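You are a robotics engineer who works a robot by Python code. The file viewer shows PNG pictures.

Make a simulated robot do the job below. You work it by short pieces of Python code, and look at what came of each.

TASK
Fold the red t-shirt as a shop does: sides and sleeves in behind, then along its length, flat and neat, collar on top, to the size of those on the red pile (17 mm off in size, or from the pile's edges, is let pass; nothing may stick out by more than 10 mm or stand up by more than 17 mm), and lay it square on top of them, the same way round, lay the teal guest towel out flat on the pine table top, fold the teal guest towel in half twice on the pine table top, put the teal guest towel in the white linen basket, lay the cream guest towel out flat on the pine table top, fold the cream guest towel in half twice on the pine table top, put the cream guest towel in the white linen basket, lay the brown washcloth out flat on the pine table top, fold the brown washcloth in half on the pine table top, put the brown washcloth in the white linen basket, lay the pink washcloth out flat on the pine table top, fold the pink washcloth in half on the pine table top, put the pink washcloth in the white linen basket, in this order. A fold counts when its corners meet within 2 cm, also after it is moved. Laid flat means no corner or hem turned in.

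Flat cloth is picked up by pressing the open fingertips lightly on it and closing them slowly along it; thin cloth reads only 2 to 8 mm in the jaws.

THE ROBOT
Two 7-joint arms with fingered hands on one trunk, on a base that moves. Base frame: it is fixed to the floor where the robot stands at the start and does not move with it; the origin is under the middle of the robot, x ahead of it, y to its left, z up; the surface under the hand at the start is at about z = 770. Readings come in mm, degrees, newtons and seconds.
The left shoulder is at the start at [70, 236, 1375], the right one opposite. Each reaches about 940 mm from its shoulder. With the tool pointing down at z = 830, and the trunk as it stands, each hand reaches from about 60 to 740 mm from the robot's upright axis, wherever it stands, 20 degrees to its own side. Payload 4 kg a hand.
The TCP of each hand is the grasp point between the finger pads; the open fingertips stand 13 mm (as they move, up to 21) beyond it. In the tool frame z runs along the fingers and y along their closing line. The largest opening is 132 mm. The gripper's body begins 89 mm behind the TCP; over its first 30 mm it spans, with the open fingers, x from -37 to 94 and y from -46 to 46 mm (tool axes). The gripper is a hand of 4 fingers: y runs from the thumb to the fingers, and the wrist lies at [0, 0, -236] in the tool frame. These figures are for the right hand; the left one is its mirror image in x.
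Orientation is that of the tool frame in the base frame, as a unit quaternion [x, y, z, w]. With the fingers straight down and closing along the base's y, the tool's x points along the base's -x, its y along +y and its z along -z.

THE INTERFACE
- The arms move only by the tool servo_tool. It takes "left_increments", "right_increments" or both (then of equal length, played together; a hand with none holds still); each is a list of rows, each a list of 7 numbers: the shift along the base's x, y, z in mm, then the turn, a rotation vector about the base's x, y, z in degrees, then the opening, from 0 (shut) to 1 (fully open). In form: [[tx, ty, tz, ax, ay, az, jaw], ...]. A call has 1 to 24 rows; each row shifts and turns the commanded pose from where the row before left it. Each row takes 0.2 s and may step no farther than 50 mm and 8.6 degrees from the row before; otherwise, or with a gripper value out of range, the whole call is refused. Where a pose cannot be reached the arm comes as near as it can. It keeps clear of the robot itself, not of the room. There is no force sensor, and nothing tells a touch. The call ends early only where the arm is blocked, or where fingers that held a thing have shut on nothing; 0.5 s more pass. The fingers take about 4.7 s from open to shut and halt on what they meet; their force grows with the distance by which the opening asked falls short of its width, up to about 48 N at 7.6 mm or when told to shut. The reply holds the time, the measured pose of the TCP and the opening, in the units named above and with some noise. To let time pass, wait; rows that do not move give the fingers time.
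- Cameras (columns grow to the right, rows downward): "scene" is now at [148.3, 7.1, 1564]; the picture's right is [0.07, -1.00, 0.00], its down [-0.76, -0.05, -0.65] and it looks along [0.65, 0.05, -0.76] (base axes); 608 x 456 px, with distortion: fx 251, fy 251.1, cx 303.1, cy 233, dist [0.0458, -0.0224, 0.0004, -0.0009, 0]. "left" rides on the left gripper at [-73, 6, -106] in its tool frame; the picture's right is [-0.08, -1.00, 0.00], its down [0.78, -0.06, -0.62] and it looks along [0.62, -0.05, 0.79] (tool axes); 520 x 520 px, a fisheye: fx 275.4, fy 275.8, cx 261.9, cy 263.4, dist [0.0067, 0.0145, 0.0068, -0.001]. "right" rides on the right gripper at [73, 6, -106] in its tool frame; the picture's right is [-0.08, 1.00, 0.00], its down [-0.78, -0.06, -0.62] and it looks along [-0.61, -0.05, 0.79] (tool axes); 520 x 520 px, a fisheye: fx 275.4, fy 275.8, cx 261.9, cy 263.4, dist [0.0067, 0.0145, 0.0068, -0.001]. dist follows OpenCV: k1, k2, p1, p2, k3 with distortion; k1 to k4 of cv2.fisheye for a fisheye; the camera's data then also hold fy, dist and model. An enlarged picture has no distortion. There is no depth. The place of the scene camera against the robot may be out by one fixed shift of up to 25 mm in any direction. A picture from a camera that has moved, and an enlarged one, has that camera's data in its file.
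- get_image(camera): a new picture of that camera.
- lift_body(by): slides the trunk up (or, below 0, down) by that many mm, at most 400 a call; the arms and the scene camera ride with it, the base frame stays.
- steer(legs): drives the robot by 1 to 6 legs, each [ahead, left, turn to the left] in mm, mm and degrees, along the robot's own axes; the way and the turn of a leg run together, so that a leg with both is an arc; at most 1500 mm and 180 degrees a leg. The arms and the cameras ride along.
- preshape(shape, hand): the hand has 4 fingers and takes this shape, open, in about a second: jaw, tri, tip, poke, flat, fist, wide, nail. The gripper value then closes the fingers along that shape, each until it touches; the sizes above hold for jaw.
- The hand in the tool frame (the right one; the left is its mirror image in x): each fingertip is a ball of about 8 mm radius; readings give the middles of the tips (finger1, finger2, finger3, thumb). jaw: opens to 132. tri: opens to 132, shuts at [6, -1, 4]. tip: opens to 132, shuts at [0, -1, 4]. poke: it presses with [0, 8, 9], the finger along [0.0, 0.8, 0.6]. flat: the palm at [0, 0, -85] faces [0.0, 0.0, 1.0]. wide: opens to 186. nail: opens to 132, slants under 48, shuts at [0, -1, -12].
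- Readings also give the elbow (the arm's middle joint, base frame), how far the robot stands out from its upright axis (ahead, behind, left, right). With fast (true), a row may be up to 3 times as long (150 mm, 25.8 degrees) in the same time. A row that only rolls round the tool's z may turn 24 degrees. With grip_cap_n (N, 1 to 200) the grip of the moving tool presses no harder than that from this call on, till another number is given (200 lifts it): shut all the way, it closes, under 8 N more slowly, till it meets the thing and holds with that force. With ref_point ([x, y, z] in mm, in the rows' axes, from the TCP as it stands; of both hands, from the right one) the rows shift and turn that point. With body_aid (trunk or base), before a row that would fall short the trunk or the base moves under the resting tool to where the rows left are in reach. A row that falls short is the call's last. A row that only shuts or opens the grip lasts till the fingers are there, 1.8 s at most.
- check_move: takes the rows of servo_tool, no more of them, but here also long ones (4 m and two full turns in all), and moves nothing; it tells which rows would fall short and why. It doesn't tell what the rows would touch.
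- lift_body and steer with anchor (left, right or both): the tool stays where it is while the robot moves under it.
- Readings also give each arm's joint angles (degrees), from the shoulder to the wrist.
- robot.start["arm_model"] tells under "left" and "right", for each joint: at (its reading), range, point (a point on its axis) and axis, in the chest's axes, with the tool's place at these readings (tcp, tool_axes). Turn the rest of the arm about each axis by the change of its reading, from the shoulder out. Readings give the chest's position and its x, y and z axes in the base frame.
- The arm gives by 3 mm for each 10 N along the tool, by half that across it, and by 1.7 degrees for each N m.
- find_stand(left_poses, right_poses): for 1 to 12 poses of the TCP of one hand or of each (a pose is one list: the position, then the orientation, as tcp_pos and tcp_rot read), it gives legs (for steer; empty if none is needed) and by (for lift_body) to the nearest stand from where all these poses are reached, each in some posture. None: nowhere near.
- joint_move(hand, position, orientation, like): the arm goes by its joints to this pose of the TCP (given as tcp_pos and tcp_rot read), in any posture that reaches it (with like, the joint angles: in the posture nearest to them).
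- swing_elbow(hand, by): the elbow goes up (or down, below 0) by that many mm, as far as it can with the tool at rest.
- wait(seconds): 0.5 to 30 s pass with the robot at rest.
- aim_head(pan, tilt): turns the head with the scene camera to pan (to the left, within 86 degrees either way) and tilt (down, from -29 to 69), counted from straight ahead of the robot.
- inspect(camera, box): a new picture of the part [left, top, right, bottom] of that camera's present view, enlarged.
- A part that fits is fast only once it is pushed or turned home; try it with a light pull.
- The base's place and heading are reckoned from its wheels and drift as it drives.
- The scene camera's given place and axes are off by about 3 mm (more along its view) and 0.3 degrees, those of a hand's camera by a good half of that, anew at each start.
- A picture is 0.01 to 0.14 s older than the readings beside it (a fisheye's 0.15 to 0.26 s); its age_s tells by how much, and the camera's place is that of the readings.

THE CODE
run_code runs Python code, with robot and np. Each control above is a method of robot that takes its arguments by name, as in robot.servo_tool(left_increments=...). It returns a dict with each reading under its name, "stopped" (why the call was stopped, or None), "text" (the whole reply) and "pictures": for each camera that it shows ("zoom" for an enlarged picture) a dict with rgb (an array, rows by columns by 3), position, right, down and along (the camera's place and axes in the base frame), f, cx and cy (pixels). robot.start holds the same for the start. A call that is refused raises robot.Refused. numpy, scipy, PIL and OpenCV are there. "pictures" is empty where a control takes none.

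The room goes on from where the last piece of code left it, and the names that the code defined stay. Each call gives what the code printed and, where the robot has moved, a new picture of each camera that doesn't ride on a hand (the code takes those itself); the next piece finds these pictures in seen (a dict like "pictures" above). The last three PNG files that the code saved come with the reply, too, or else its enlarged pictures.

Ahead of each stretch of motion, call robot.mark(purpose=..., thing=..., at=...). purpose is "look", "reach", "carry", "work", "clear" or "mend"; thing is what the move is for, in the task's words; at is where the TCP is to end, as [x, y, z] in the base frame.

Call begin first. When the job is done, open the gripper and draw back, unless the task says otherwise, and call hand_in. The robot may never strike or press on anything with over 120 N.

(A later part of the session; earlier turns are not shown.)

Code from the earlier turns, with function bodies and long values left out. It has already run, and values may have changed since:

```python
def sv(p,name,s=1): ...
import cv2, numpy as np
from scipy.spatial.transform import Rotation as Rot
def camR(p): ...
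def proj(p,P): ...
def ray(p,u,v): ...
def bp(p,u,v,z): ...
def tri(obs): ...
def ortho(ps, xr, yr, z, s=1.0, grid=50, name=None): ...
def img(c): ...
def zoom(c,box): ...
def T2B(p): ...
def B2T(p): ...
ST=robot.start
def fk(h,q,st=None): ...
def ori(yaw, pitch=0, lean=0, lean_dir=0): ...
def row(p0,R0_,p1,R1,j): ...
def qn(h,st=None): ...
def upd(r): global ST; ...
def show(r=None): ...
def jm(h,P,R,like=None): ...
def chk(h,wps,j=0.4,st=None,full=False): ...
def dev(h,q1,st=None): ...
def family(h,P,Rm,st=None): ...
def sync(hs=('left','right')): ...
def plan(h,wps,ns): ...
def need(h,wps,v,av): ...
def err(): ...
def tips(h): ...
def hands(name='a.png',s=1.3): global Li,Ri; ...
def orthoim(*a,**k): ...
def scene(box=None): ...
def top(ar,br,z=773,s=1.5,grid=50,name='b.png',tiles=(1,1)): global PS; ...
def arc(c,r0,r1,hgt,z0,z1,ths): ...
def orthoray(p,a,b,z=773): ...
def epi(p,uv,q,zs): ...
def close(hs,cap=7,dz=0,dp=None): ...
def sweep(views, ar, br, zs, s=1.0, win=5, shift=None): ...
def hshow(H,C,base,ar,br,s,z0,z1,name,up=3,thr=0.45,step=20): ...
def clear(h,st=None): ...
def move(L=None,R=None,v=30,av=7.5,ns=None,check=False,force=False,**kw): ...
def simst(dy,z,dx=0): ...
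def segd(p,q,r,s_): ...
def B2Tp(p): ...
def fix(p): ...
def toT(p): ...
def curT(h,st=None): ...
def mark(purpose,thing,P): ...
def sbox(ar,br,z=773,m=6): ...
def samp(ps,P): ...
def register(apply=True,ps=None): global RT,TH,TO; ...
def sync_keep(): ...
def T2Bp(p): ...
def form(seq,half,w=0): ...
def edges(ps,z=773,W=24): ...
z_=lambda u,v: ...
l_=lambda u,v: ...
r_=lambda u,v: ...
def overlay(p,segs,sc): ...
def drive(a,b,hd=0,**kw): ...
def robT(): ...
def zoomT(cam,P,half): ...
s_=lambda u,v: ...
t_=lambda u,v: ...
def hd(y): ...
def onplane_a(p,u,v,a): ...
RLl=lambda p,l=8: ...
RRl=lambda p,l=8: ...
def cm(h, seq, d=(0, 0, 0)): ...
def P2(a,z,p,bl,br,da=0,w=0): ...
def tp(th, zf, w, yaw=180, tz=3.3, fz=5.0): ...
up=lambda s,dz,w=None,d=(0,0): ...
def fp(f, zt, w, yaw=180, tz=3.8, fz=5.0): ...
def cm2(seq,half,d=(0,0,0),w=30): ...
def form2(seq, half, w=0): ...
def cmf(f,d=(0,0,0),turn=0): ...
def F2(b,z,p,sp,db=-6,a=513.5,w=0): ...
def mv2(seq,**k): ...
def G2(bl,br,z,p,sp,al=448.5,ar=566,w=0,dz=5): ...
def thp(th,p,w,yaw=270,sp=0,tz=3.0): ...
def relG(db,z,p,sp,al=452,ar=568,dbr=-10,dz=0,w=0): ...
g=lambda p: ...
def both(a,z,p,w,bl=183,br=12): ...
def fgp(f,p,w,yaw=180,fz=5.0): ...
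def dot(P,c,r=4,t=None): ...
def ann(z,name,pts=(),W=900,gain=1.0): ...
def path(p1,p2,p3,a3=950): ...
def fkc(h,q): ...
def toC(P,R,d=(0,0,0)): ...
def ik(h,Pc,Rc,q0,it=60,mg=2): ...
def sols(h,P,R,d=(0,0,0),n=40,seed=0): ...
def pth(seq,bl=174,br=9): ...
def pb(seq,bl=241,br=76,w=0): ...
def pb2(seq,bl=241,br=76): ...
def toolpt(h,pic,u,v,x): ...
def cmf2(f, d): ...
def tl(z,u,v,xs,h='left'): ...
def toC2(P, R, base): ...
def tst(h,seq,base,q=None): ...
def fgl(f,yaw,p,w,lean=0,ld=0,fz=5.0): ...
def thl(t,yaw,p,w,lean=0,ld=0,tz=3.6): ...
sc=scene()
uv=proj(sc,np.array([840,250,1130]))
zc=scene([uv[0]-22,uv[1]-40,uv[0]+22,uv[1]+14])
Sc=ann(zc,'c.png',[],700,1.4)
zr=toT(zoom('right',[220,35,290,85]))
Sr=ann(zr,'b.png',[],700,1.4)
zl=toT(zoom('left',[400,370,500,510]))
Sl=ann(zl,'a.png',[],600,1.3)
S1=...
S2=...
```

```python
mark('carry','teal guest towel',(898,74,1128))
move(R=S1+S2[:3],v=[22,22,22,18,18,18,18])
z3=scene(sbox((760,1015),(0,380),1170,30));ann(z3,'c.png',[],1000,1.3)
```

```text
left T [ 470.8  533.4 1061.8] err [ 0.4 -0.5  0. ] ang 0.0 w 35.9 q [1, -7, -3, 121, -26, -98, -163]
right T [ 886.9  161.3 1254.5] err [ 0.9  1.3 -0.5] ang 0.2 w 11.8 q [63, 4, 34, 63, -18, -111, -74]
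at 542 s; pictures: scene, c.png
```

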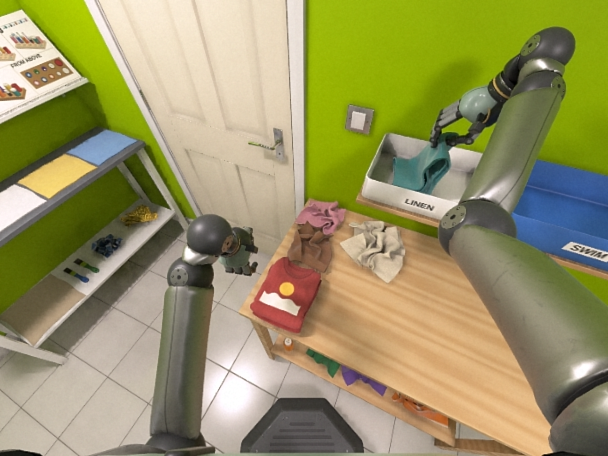

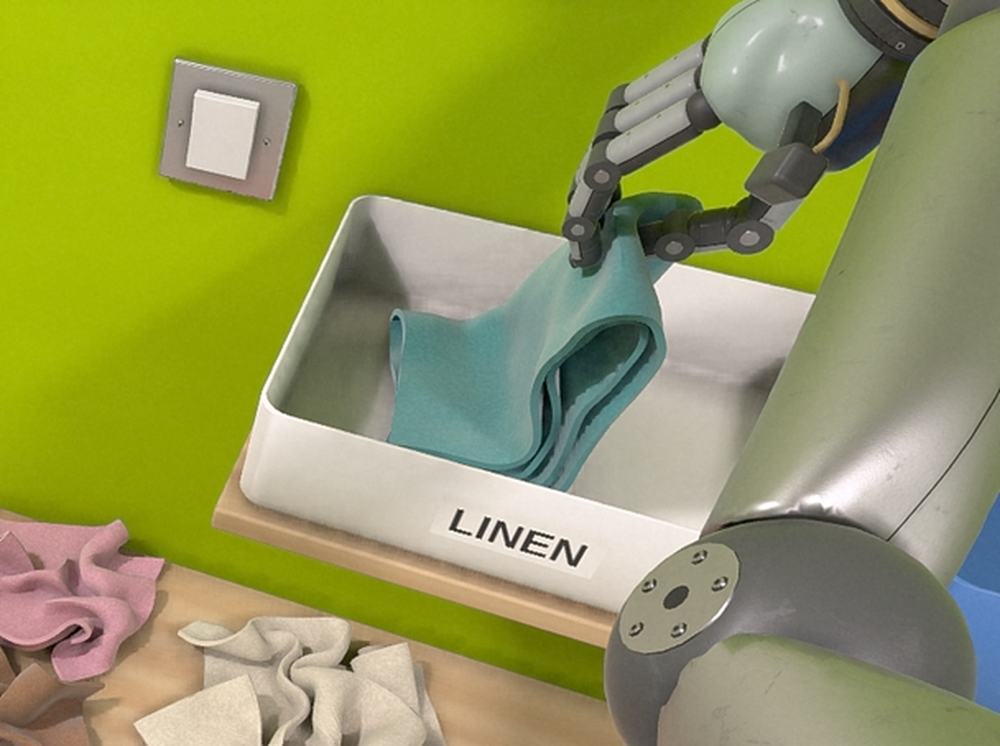

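```python
S3=[((892,110,1218),ori(90,22,8,0),0),((896,76,1180),ori(90,18,6,0),0),((898,72,1150),ori(90,12,5,0),0),((898,74,1128),ori(90,10,4,0),0)]
move(R=S3,v=16)
t=np.array(ST['right_fingertips']);print('gap',t[1,1]-t[3,1]-16,tips('right'))
z3=scene(sbox((760,1015),(0,320),1130));ann(z3,'c.png',[],1100,1.4);sv(img('right'),'a.png',1.4)
```

```text
left T [ 470.2  533.5 1061.9] err [-0.2 -0.4  0.1] ang 0.0 w 35.9 q [1, -7, -3, 121, -26, -98, -163]
right T [ 899.2   75.2 1130.6] err [1.2 1.2 2.6] ang 0.3 w 11.1 q [58, 15, 25, 46, -19, -101, -74]
gap 9.899999999999999 [[ 877.1   88.7 1126.3]
 [ 899.8   91.1 1128.2]
 [ 921.3   87.3 1130.7]
 [ 898.7   65.2 1126.1]]
at 545 s; pictures: scene, c.png, a.png
```

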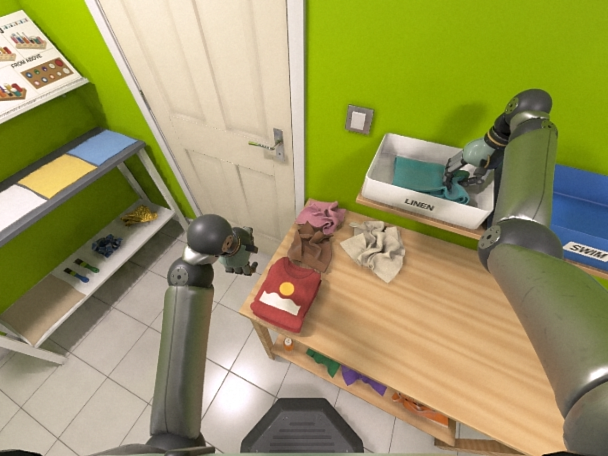

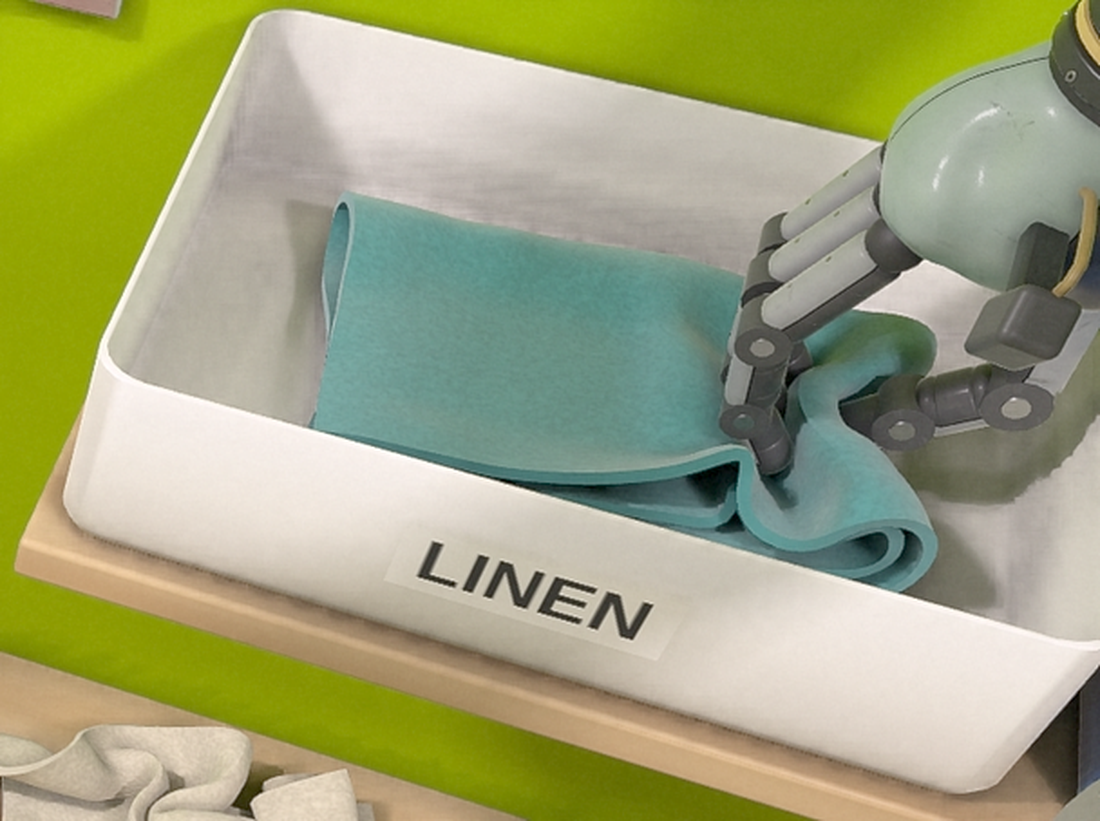

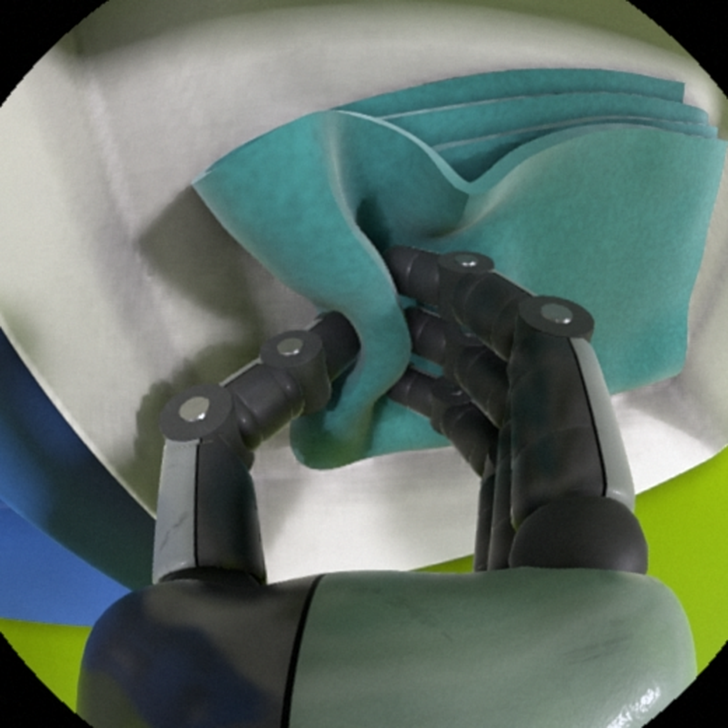

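```python
Rt=toT(img('right'))
zr=toT(zoom('right',[430,30,520,130]));Sr=ann(zr,'b.png',[],750,1.3)
sv(orthoim(Rt,(780,1020),(0,300),1108,3,grid=20),'a.png')
sc=scene();uv=proj(sc,np.array([835,240,1110]));zc=scene([uv[0]-18,uv[1]-32,uv[0]+26,uv[1]+10]);Sc=ann(zc,'c.png',[],800,1.4)
```

```text
at 545 s; pictures: b.png, a.png, c.png
```

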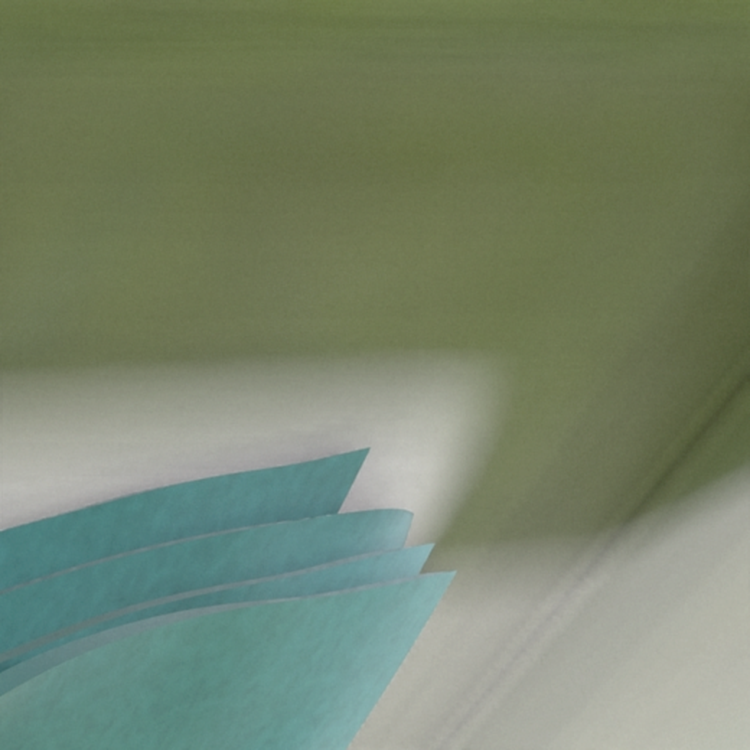

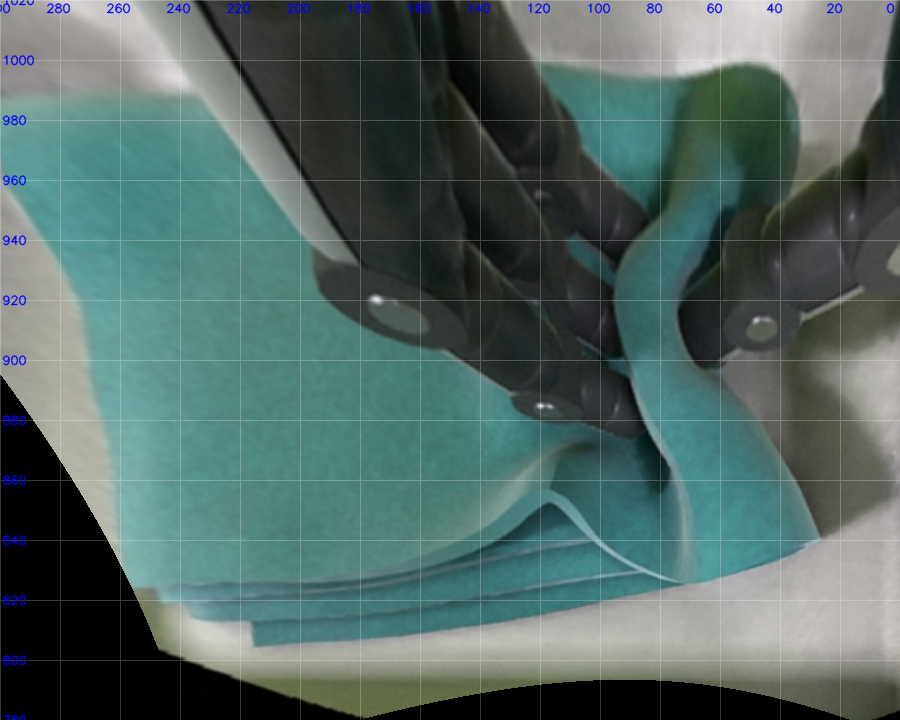

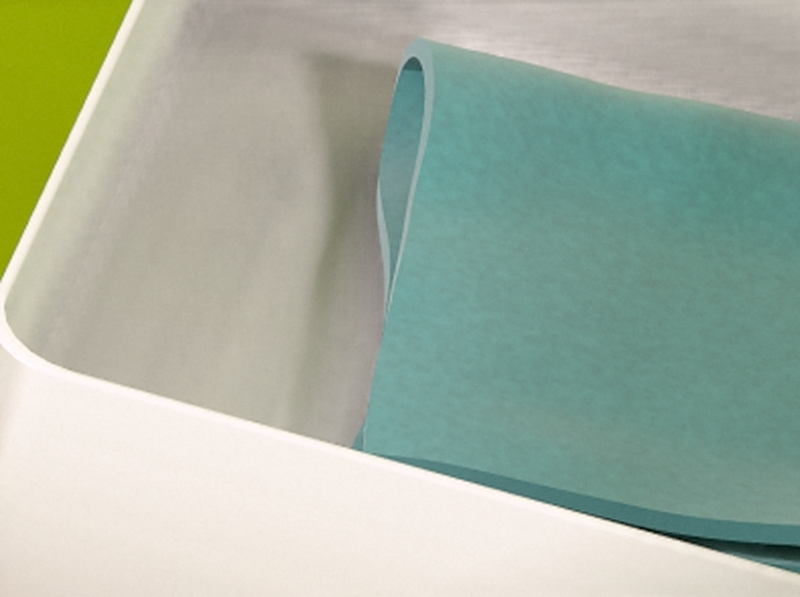

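```python
def oy(yaw,p,lam=0):
    R=ori(yaw,p);return Rot.from_rotvec(R[:,1]*np.radians(-lam)).as_matrix()@R
print(oy(90,0,10)[:,2])
S1=[((897,85,1170),oy(90,14,3),0),((895,120,1260),oy(90,25,2),0),((890,190,1345),oy(90,35,1),0),((886,270,1395),oy(90,42,0),0),((884,340,1392),oy(90,45,0),0),((884,345,1325),oy(90,45,0),0)]
S2=[((888,295,1305),oy(90,45,0),0),((892,228,1272),oy(90,45,0),0),((895,172,1228),oy(90,45,0),0),((897,130,1203),oy(90,45,0),0)]
S3=[((898,92,1185),oy(90,36,0),0),((898,76,1160),oy(90,20,2),0),((898,74,1130),oy(90,10,3),0)]
print(cmf(dict(R=S1+S2+S3)))
for o in tst('right',S1+S2+S3,robT()): print(o)
```

```text
[ 0.2 -0.  -1. ]
ok
(0, [62, 14, 28, 45, -18, -105, -74])
(0, [70, 11, 37, 46, -16, -112, -75])
(0, [83, 10, 51, 33, -41, -113, -47])
(0, [88, 7, 51, 26, -35, -106, -47])
(0, [90, 5, 46, 19, -28, -96, -49])
(0, [83, 4, 47, 23, -34, -94, -48])
(0, [80, 6, 53, 27, -41, -98, -46])
(0, [77, 11, 58, 28, -46, -102, -48])
(0, [73, 16, 60, 25, -45, -101, -54])
(0, [72, 21, 60, 20, -42, -99, -61])
(0, [71, 23, 51, 21, -40, -99, -62])
(0, [67, 20, 37, 30, -44, -100, -54])
(0, [64, 20, 25, 33, -42, -96, -52])
at 545 s; pictures: scene
```

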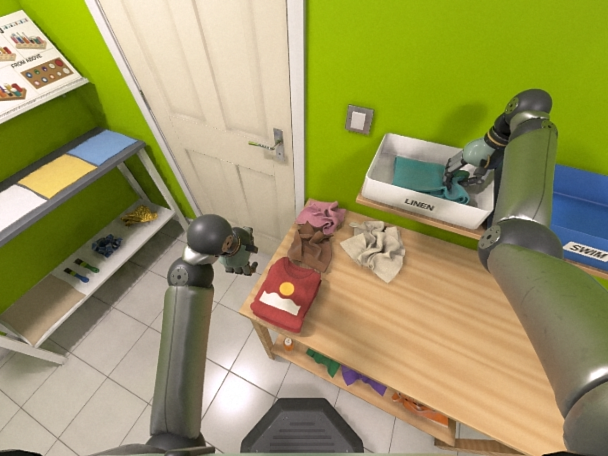

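```python
mark('mend','teal guest towel',(898,74,1130))
move(R=S1,v=24)
z3=scene(sbox((780,1000),(280,440),1220,32));S3c=ann(z3,'c.png',[],900,1.3)
zl=zoomT('left',(885,380,1200),70);Sl=ann(zl,'a.png',[],800,1.2)
t=np.array(ST['right_fingertips']);print('gap',t[1,1]-t[3,1]-16)
```

```text
left T [ 470.3  533.8 1061.9] err [ 0.  -0.1  0.1] ang 0.0 w 35.9 q [1, -7, -3, 121, -26, -98, -163]
right T [ 885.8  346.3 1324.8] err [ 1.8  1.3 -0.2] ang 0.3 w 10.4 q [80, -3, 46, 36, -10, -100, -69]
gap 10.5
at 551 s; pictures: scene, c.png, a.png
```

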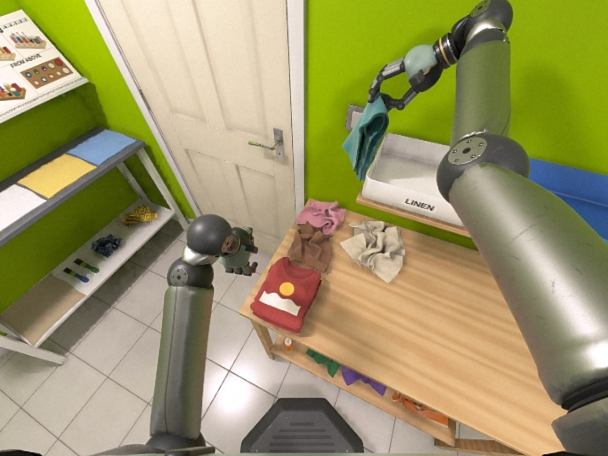

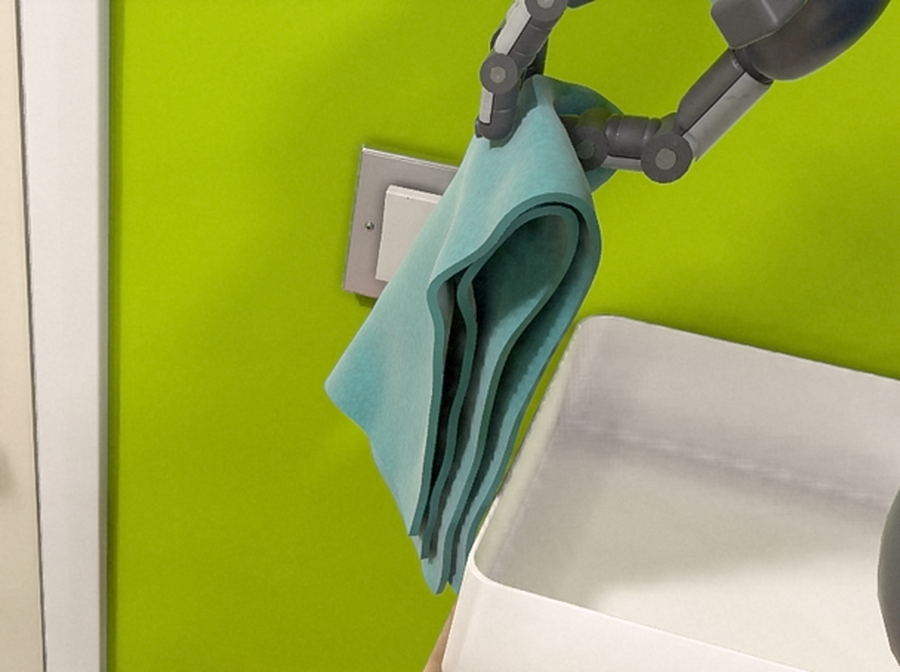

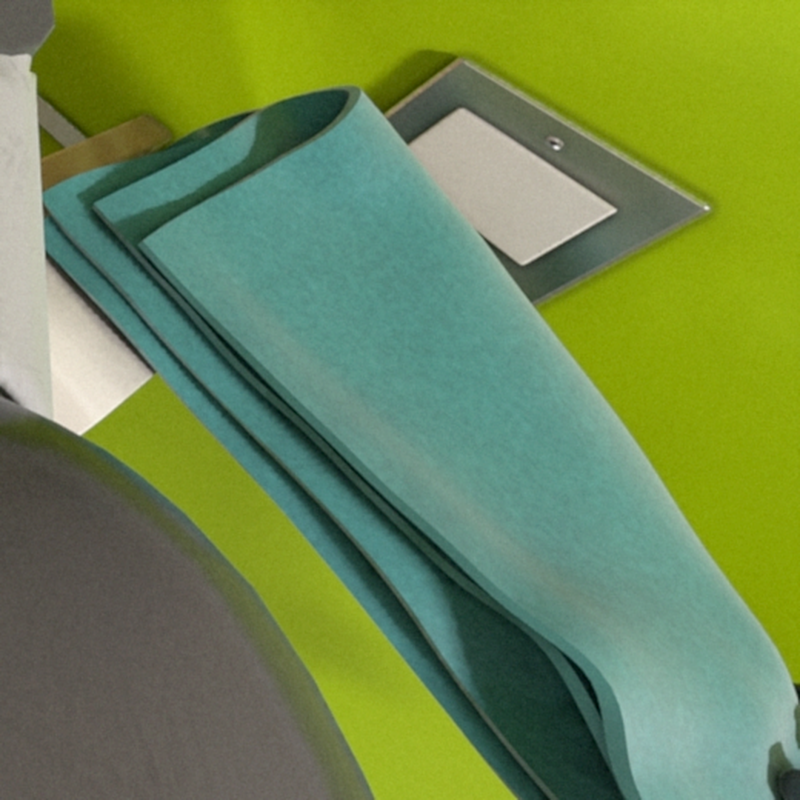

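```python
for n,a_,b_ in[('L1b',(140,243),(412,535)),('L2b',(95,205),(425,558)),('L2a',(45,197),(437,595)),('farb',(357,88),(325,388))]:
    print(n,tri([(zl,a_[0]/Sl,a_[1]/Sl),(z3,b_[0]/S3c,b_[1]/S3c)]))
print('L1a',[bp(z3,456/S3c,595/S3c,z).round() for z in(1100,1110,1120)])
```

```text
L1b (array([ 828.9,  355.1, 1135.4]), array([2.2, 2.2]))
L2b (array([ 839.8,  347.4, 1114.4]), array([1.9, 1.9]))
L2a (array([ 831.4,  335.7, 1100.1]), array([2.2, 2.2]))
farb (array([ 931. ,  437.8, 1136.5]), array([0.6, 0.6]))
L1a [array([ 833.,  325., 1100.]), array([ 821.,  323., 1110.]), array([ 809.,  322., 1120.])]
at 551 s; pictures: none, as the robot has not moved
```

```python
S2=[((888,300,1315),oy(90,45,0),0),((892,235,1285),oy(90,45,0),0),((895,172,1243),oy(90,45,0),0),((897,130,1212),oy(90,42,0),0)]
mark('carry','teal guest towel',(898,74,1130))
move(R=S2,v=17)
z3=scene(sbox((760,1015),(0,330),1150,15));S3c=ann(z3,'c.png',[],1100,1.4)
zr=zoomT('right',(835,255,1115),55);Sr=ann(zr,'b.png',[],750,1.3)
```

```text
left T [ 470.8  533.4 1061.8] err [ 0.4 -0.5  0. ] ang 0.0 w 35.9 q [1, -7, -3, 121, -26, -98, -163]
right T [ 899.4  131.2 1211.3] err [ 2.4  1.2 -0.7] ang 0.3 w 10.4 q [69, 12, 54, 40, -12, -107, -86]
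at 556 s; pictures: scene, c.png, b.png
```

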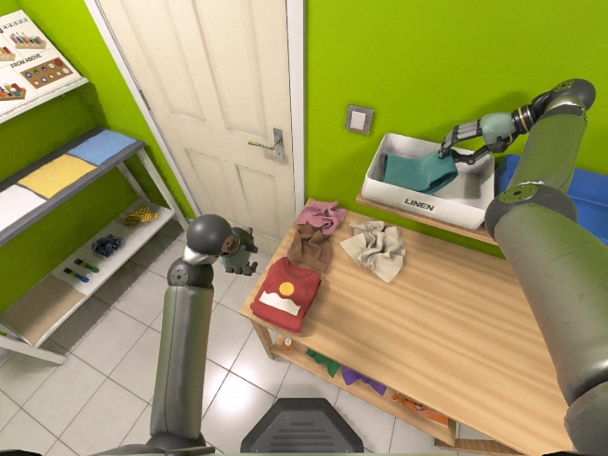

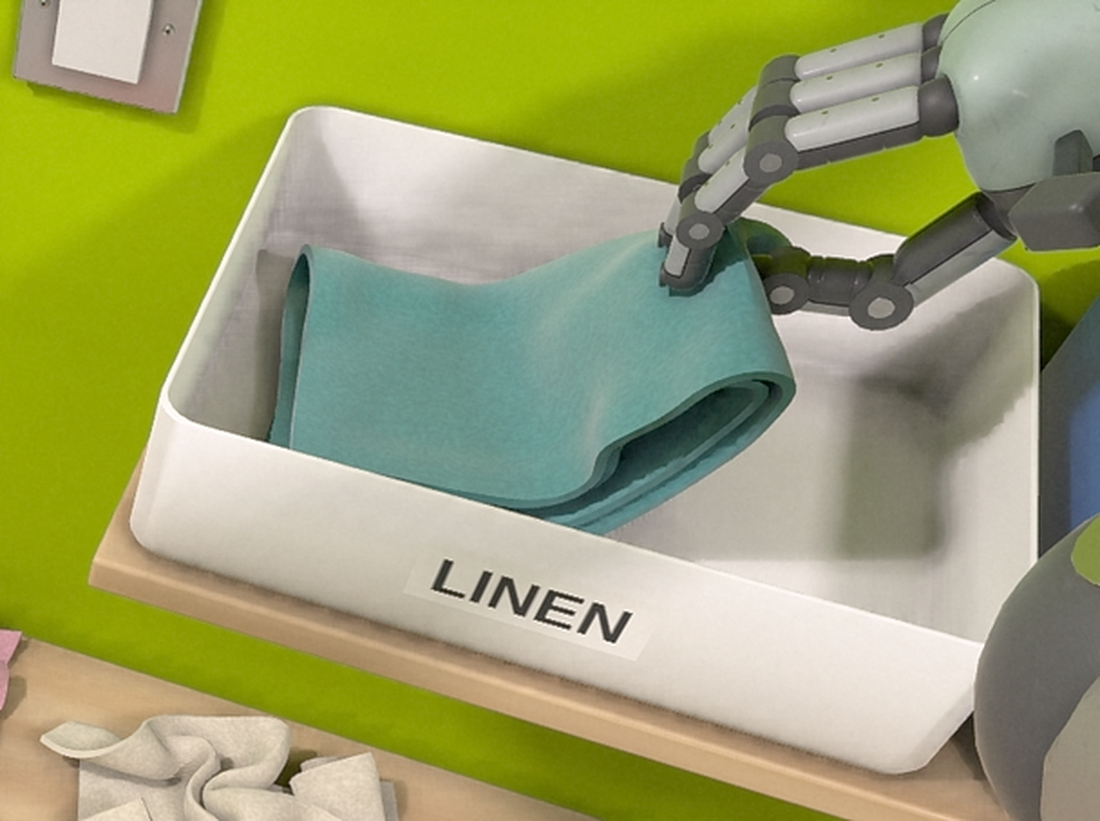

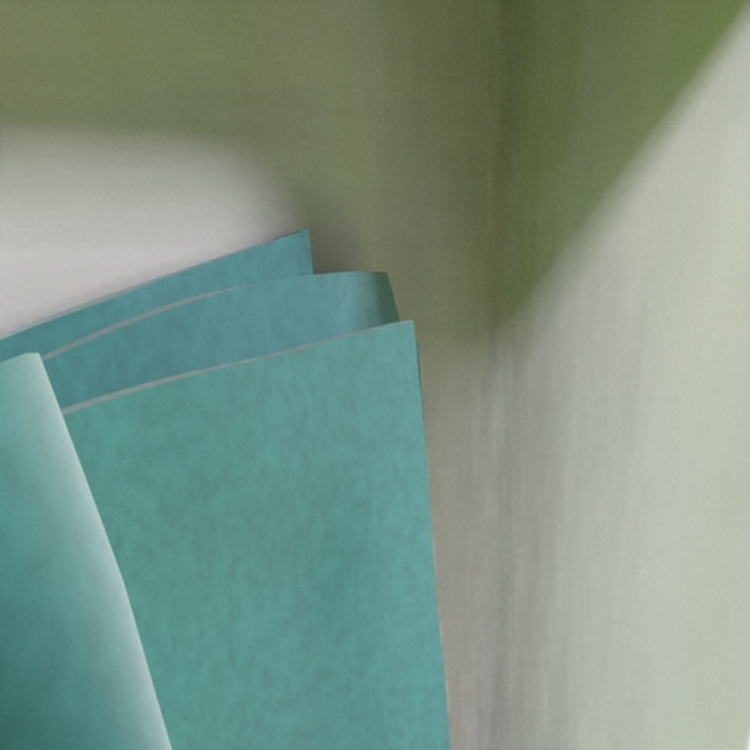

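```python
print(zr['position'])
for n,uv,z in[('L1a',(308,231),1103),('L2a',(386,272),1107),('L1b',(413,321),1116)]:
    print(n,[bp(zr,uv[0]/Sr,uv[1]/Sr,z+dz).round(1).tolist() for dz in(-3,0,3)])
print('scene L1b edge',bp(z3,289/S3c,445/S3c,1115),'L2b edge',bp(z3,269/S3c,440/S3c,1110),bp(z3,305/S3c,245/S3c,1128))
zr2=zoomT('right',(825,280,1110),16);ann(zr2,'b.png',[],750,1.3)
```

```text
[ 825.6   63.  1293.9]
L1a [[803.8, 259.5, 1100.0], [804.1, 256.4, 1103.0], [804.4, 253.4, 1106.0]]
L2a [[809.8, 275.7, 1104.0], [810.1, 272.4, 1107.0], [810.3, 269.0, 1110.0]]
L1b [[817.5, 273.1, 1113.0], [817.6, 269.6, 1116.0], [817.7, 266.2, 1119.0]]
scene L1b edge [ 835.6  264.4 1115. ] L2b edge [ 841.5  273.4 1110. ] [ 963.9  290.7 1128. ]
at 556 s; pictures: b.png
```

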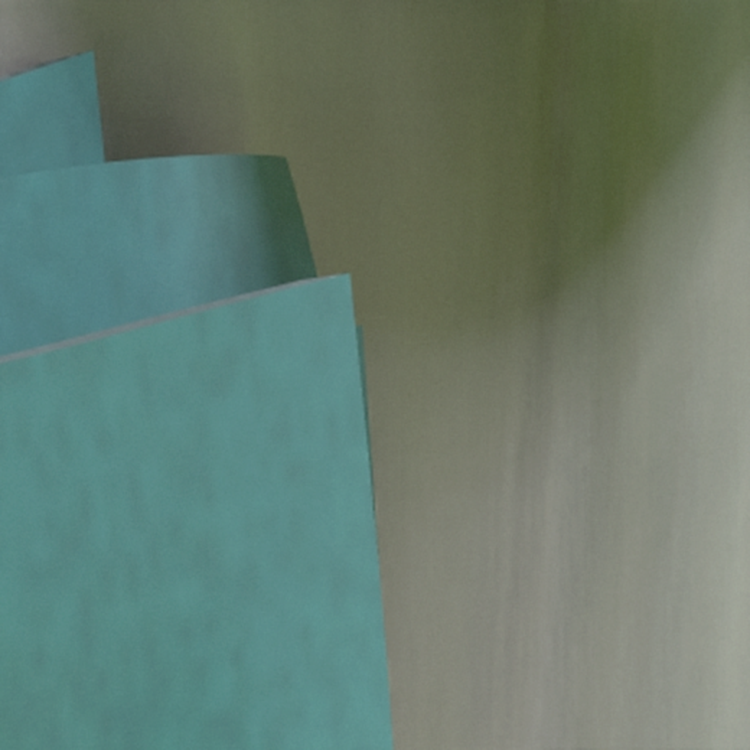

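```python
def dirs(pic,S,pts,z):
    P=np.array([bp(pic,u/S,v/S,z) for u,v in pts]);d=P[-1]-P[0];return P[:,:2].round(1).tolist(),round(np.degrees(np.arctan2(d[1],d[0])),1)
print('L1a near',dirs(zr,Sr,[(150,285),(308,231)],1103));print('L1a left',dirs(zr2,Sr,[(93,52),(104,162)],1103))
print('L2a near',dirs(zr,Sr,[(200,296),(386,272)],1108));print('L2a left',dirs(zr2,Sr,[(287,157),(317,276)],1108))
print('L1b near',dirs(zr,Sr,[(200,372),(413,321)],1119));print('L1b left',dirs(zr,Sr,[(413,321),(440,620)],1119))
print('L2b left',dirs(zr2,Sr,[(361,327),(375,510)],1112))
sv(orthoim(toT(img('right')),(780,1020),(100,330),1112,3.2,grid=20),'a.png')
sc=scene();uv=proj(sc,np.array([900,270,1115]));zc=scene([uv[0]-20,uv[1]-22,uv[0]+24,uv[1]+16]);Sc=ann(zc,'c.png',[],900,1.4)
```

```text
L1a near ([[810.6, 219.7], [804.1, 256.4]], np.float64(100.0))
L1a left ([[803.9, 256.5], [809.8, 257.3]], np.float64(8.2))
L2a near ([[812.5, 225.9], [810.2, 271.2]], np.float64(93.0))
L2a left ([[810.2, 271.6], [817.1, 275.1]], np.float64(27.0))
L1b near ([[822.4, 215.2], [817.7, 266.2]], np.float64(95.3))
L1b left ([[817.7, 266.2], [865.7, 276.3]], np.float64(12.0))
L2b left ([[820.4, 275.6], [831.7, 277.8]], np.float64(10.6))
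at 556 s; pictures: a.png, c.png
```

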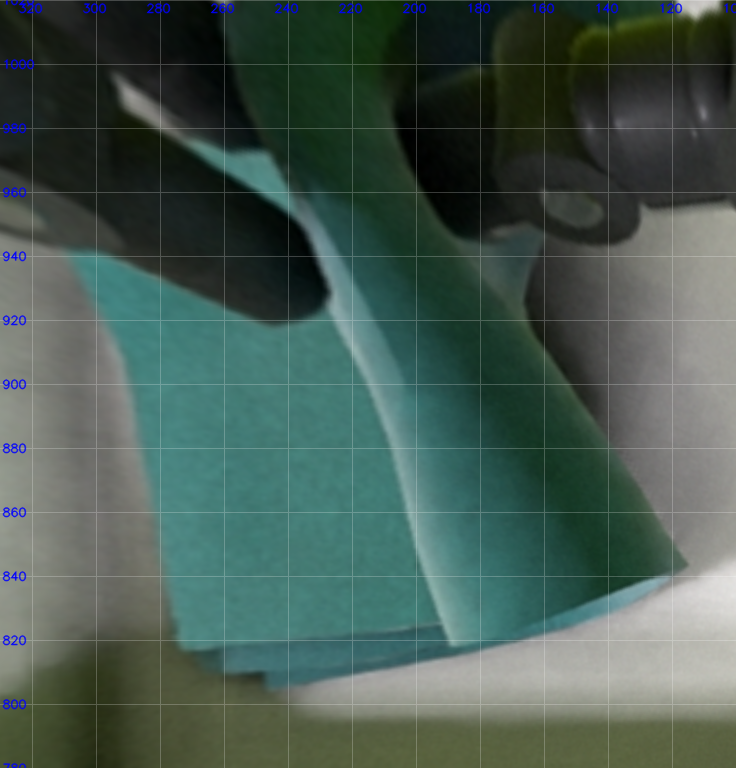

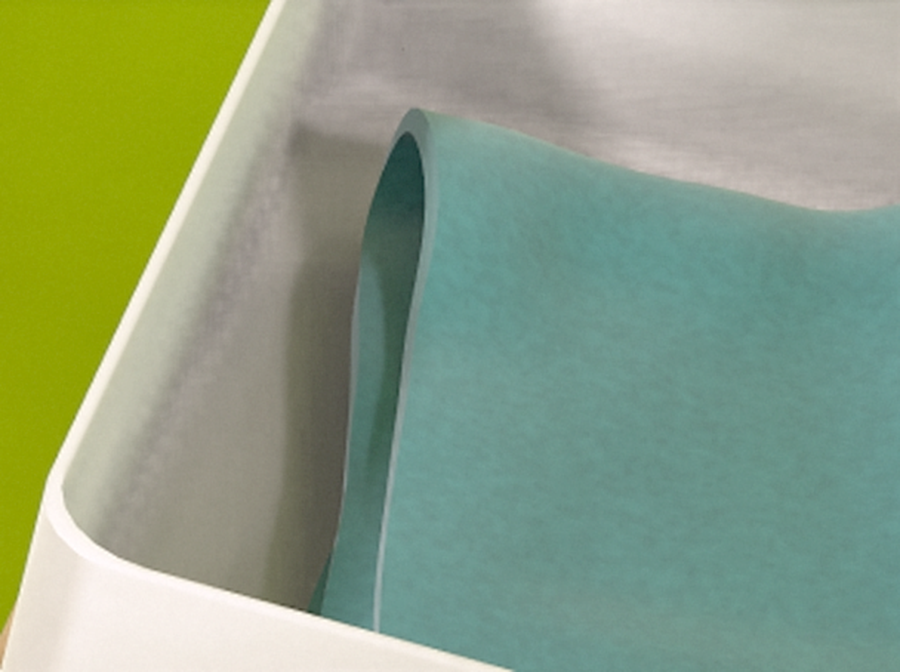

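```python
rp=toT(img('right'));sv(orthoim(rp,(740,900),(0,330),1101,3,grid=20),'a.png')
for p_ in(50,60):
    Sx=[((860,175,1250),oy(90,48,0),0),((828,222,1290),oy(90,p_,0),0),((818,240,1303),oy(90,p_,0),0),((822,205,1270),oy(90,p_,0),0),((830,160,1232),oy(90,p_,0),0),((838,120,1205),oy(90,45,0),0),((842,76,1160),oy(90,20,2),0),((843,74,1130),oy(90,10,3),0)]
    print(cmf(dict(R=Sx)))
    for o in tst('right',Sx,robT()): print(o)
```

```text
right row 2, 3, 4, 5, 6, 7, 8 (row 2: joint 4, 5 at its end (1 is at the shoulder); s
(19, [65, -1, 51, 62, 8, -113, -99])
(47, [60, -14, 48, 80, 8, -113, -94])
(53, [59, -17, 46, 83, 8, -113, -92])
(53, [57, -15, 49, 82, 8, -113, -96])
(47, [57, -9, 54, 78, 7, -113, -101])
(39, [56, -3, 52, 73, 6, -113, -103])
(11, [49, 8, 31, 69, 5, -113, -97])
(0, [48, 9, 30, 67, -18, -111, -76])
right row 2, 3, 4, 5, 6, 7, 8 (row 2: joint 4, 5 at its end (1 is at the shoulder); s
(19, [65, -1, 51, 62, 8, -113, -99])
(48, [64, -16, 59, 79, 8, -113, -99])
(49, [63, -19, 57, 83, 8, -113, -97])
(55, [62, -17, 60, 82, 8, -113, -101])
(51, [61, -11, 65, 77, 7, -113, -105])
(39, [56, -3, 52, 73, 6, -113, -103])
(11, [49, 8, 31, 69, 5, -113, -97])
(0, [48, 9, 30, 67, -18, -111, -76])
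at 556 s; pictures: scene, a.png
```

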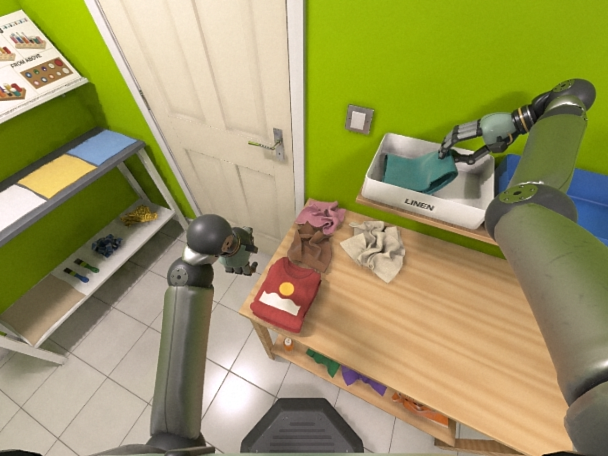

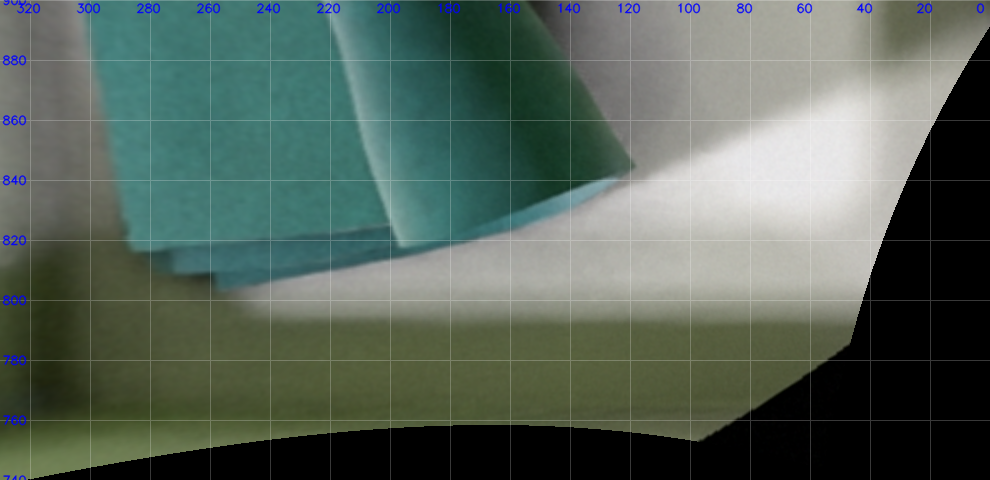

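```python
base=(64,158,0)
mid=((862,150,1228),oy(90,42,8),0)
Sx=[mid,((832,205,1278),oy(90,52,2),0),((815,240,1303),oy(90,58,0),0),((818,205,1270),oy(90,58,0),0),((826,160,1232),oy(90,55,0),0),((834,120,1205),oy(90,45,0),0),((840,76,1160),oy(90,20,2),0),((842,74,1130),oy(90,10,4),0)]
print(cmf(dict(R=[mid])))
for o in tst('right',Sx,base): print(o)
```

```text
ok
(0, [73, -15, 40, 30, -11, -89, -79])
(0, [76, -20, 50, 33, -12, -96, -77])
(0, [77, -21, 59, 29, -33, -96, -58])
(0, [75, -18, 60, 28, -35, -97, -61])
(0, [74, -11, 57, 21, -31, -94, -67])
(0, [76, -7, 45, 16, -24, -91, -72])
(0, [74, -7, 19, 19, -22, -90, -67])
(0, [72, -8, 6, 19, -19, -86, -65])
at 556 s; pictures: scene
```

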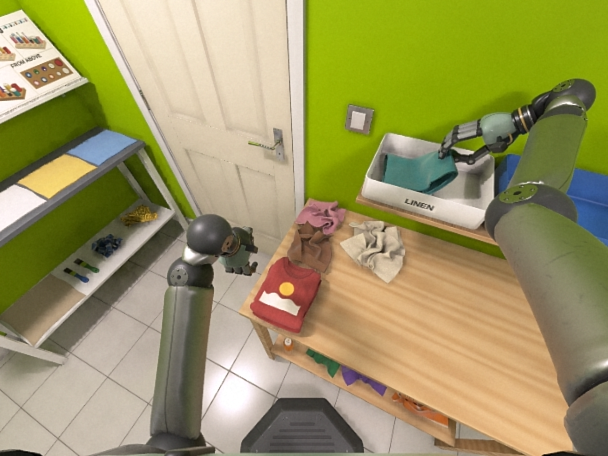

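```python
mark('mend','teal guest towel',(815,240,1303))
move(R=[mid],v=18)
drive(62,185,5,anchor='right');register(True)
Sx=[((835,205,1276),oy(90,52,2),0),((815,238,1300),oy(90,58,0),0)]
print(cmf(dict(R=Sx)));move(R=Sx,v=14)
z3=scene(sbox((760,1015),(100,330),1200,25));S3c=ann(z3,'c.png',[],900,1.4)
zr=zoomT('right',(785,265,1115),60);Sr=ann(zr,'b.png',[],800,1.4);hands('a.png',1.0)
```

```text
left T [ 471.   533.1 1061.5] err [ 0.6 -0.8 -0.3] ang 0.0 w 35.9 q [1, -7, -3, 121, -26, -98, -163]
right T [ 863.1  151.1 1228.1] err [1.1 1.1 0.1] ang 0.3 w 10.7 q [62, -3, 56, 70, -14, -114, -84]
leg [ 10.4  -1.2 -19.7] stopped None now [ 63.4 186.2   4.8]
edges {'R': 0, 'L': 12, 'F': 52} da,db,mrad,dw [ -1.3 -16.6   2.7   0. ] mad 0.29
ok
left T [ 575.4  391.  1061.5] err [ 0.  -0.4  0.2] ang 0.0 w 35.9 q [1, -7, -3, 121, -26, -98, -163]
right T [ 814.4  235.6 1299.5] err [-0.6 -2.4 -0.5] ang 0.1 w 10.7 q [79, -4, 64, 15, -72, -96, -24]
at 565 s; pictures: scene, c.png, b.png, a.png
```

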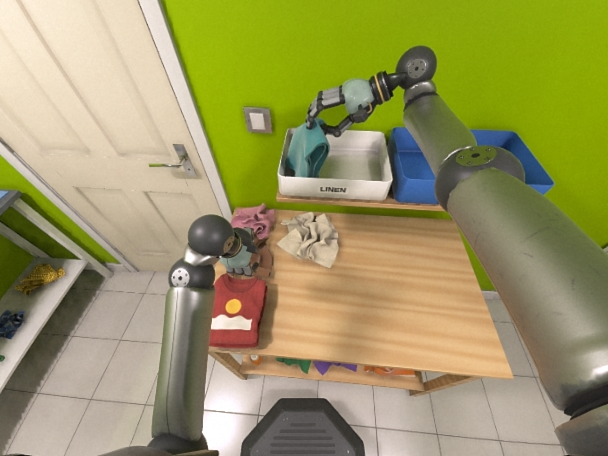

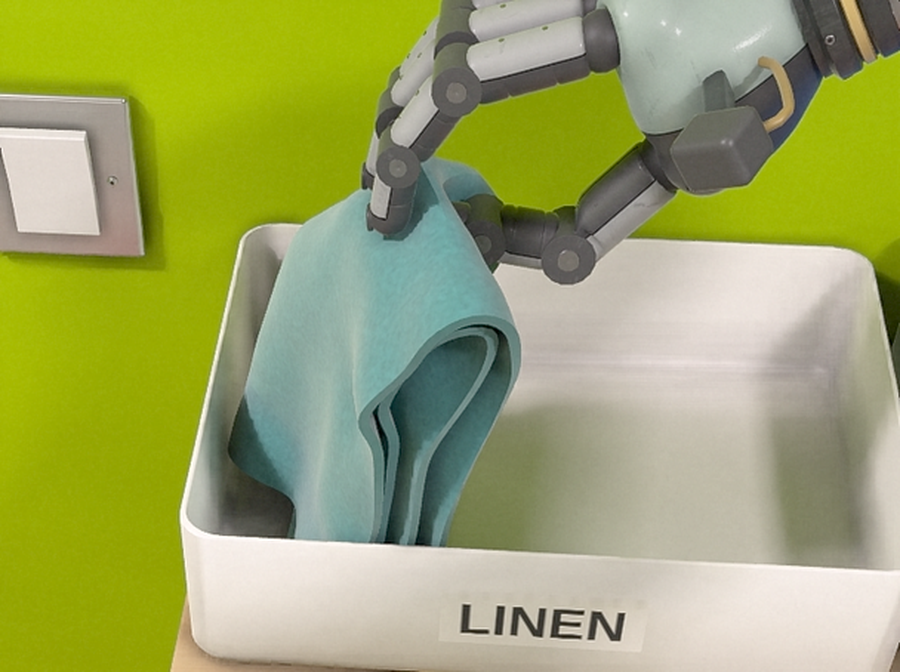

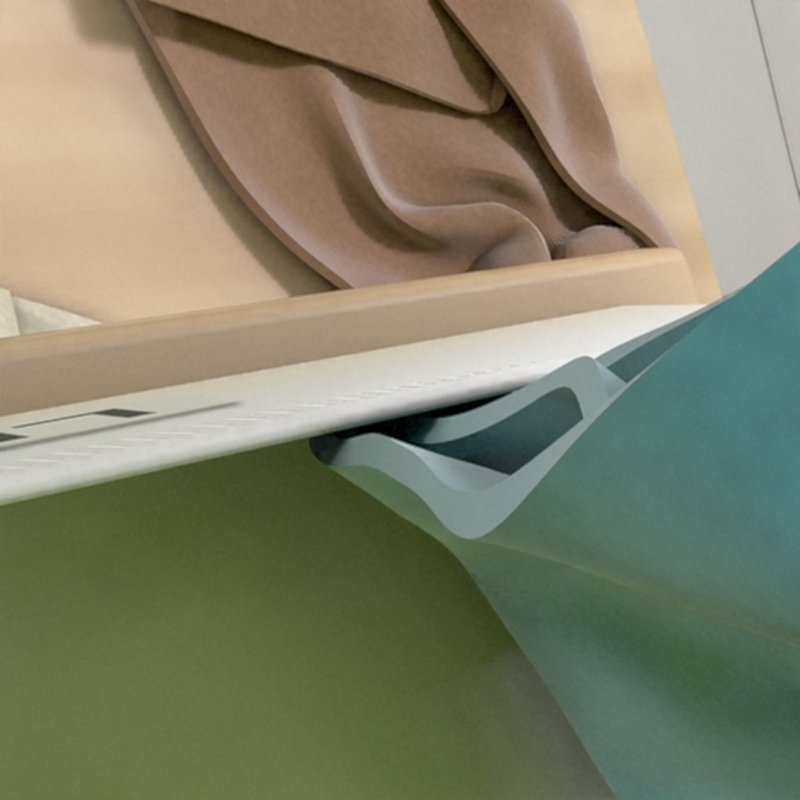

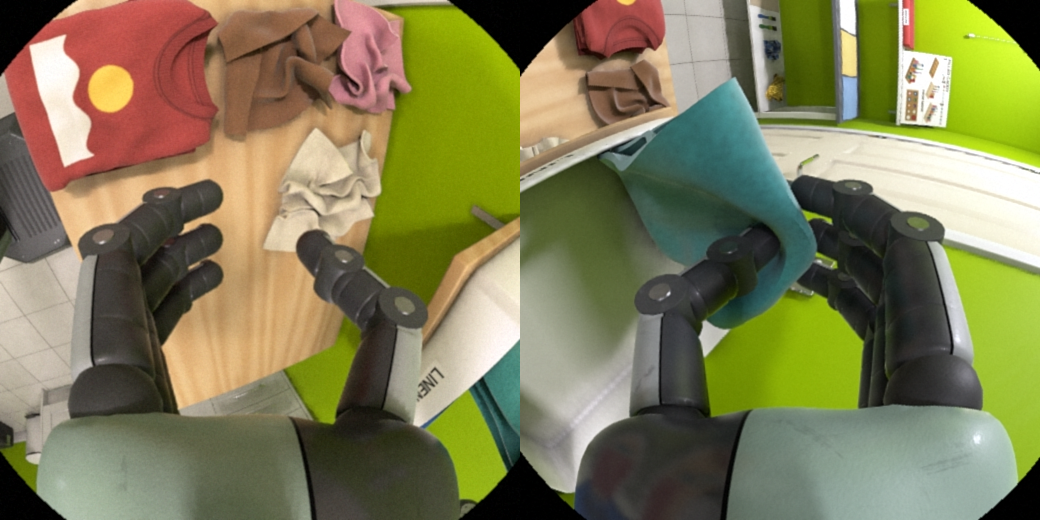

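```python
zb=scene(sbox((755,1020),(-10,330),1169,6))
Sb=ann(zb,'c.png',[((a,b,1169),'red',f'{a},{b}') for a,b in[(763,0),(763,316),(1012,0),(1012,316),(763,160)]],1100,1.0)
v=register(False,ps=[scene()]+[scene(sbox(ar,br)) for ar,br in(((390,700),(-430,-200)),((700,1010),(-430,-200)),((390,1010),(400,600)),((850,1020),(-150,330)))])
print(robT())
```

```text
edges {'R': 46, 'L': 10, 'F': 76} da,db,mrad,dw [ 0.2  9.4 -0.9 -2.2] mad 0.42
[ 65.2 204.3   4.7]
at 565 s; pictures: c.png
```

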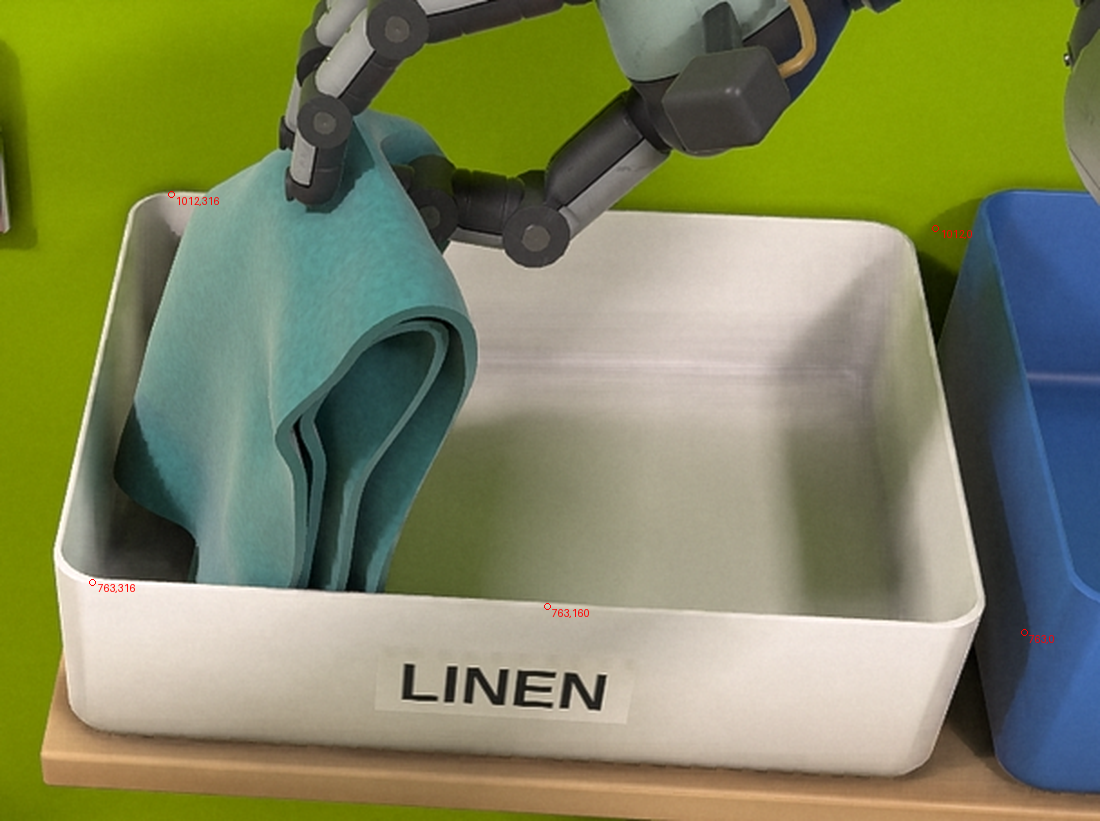

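```python
def reg(): return register(True,ps=[scene()]+[scene(sbox(ar,br)) for ar,br in(((390,700),(-430,-200)),((700,1010),(-430,-200)),((390,1010),(400,600)),((850,1020),(-150,330)))])
reg();print(curT('right')[0])
Sx=[((813,236,1300),oy(90,58,0),0),((813,208,1272),oy(90,58,0),0),((820,165,1234),oy(90,55,0),0),((830,125,1206),oy(90,45,0),0)]
mark('carry','teal guest towel',(842,78,1130))
move(R=Sx,v=12)
zr=zoomT('right',(785,255,1110),60);Sr=ann(zr,'b.png',[],900,1.5);sv(img('right'),'a.png',1.3)
```

```text
edges {'R': 46, 'L': 13, 'F': 76} da,db,mrad,dw [ 0.2  6.1 -0.9 -5.5] mad 0.43
[ 814.1  229.8 1299.5]
left T [ 574.8  384.4 1061.7] err [-0.1 -0.5  0.2] ang 0.0 w 35.9 q [1, -7, -3, 121, -26, -98, -163]
right T [ 830.2  124.8 1206.3] err [ 0.2 -0.2  0.3] ang 0.2 w 10.4 q [74, 3, 53, 17, -57, -97, -45]
at 569 s; pictures: scene, b.png, a.png
```

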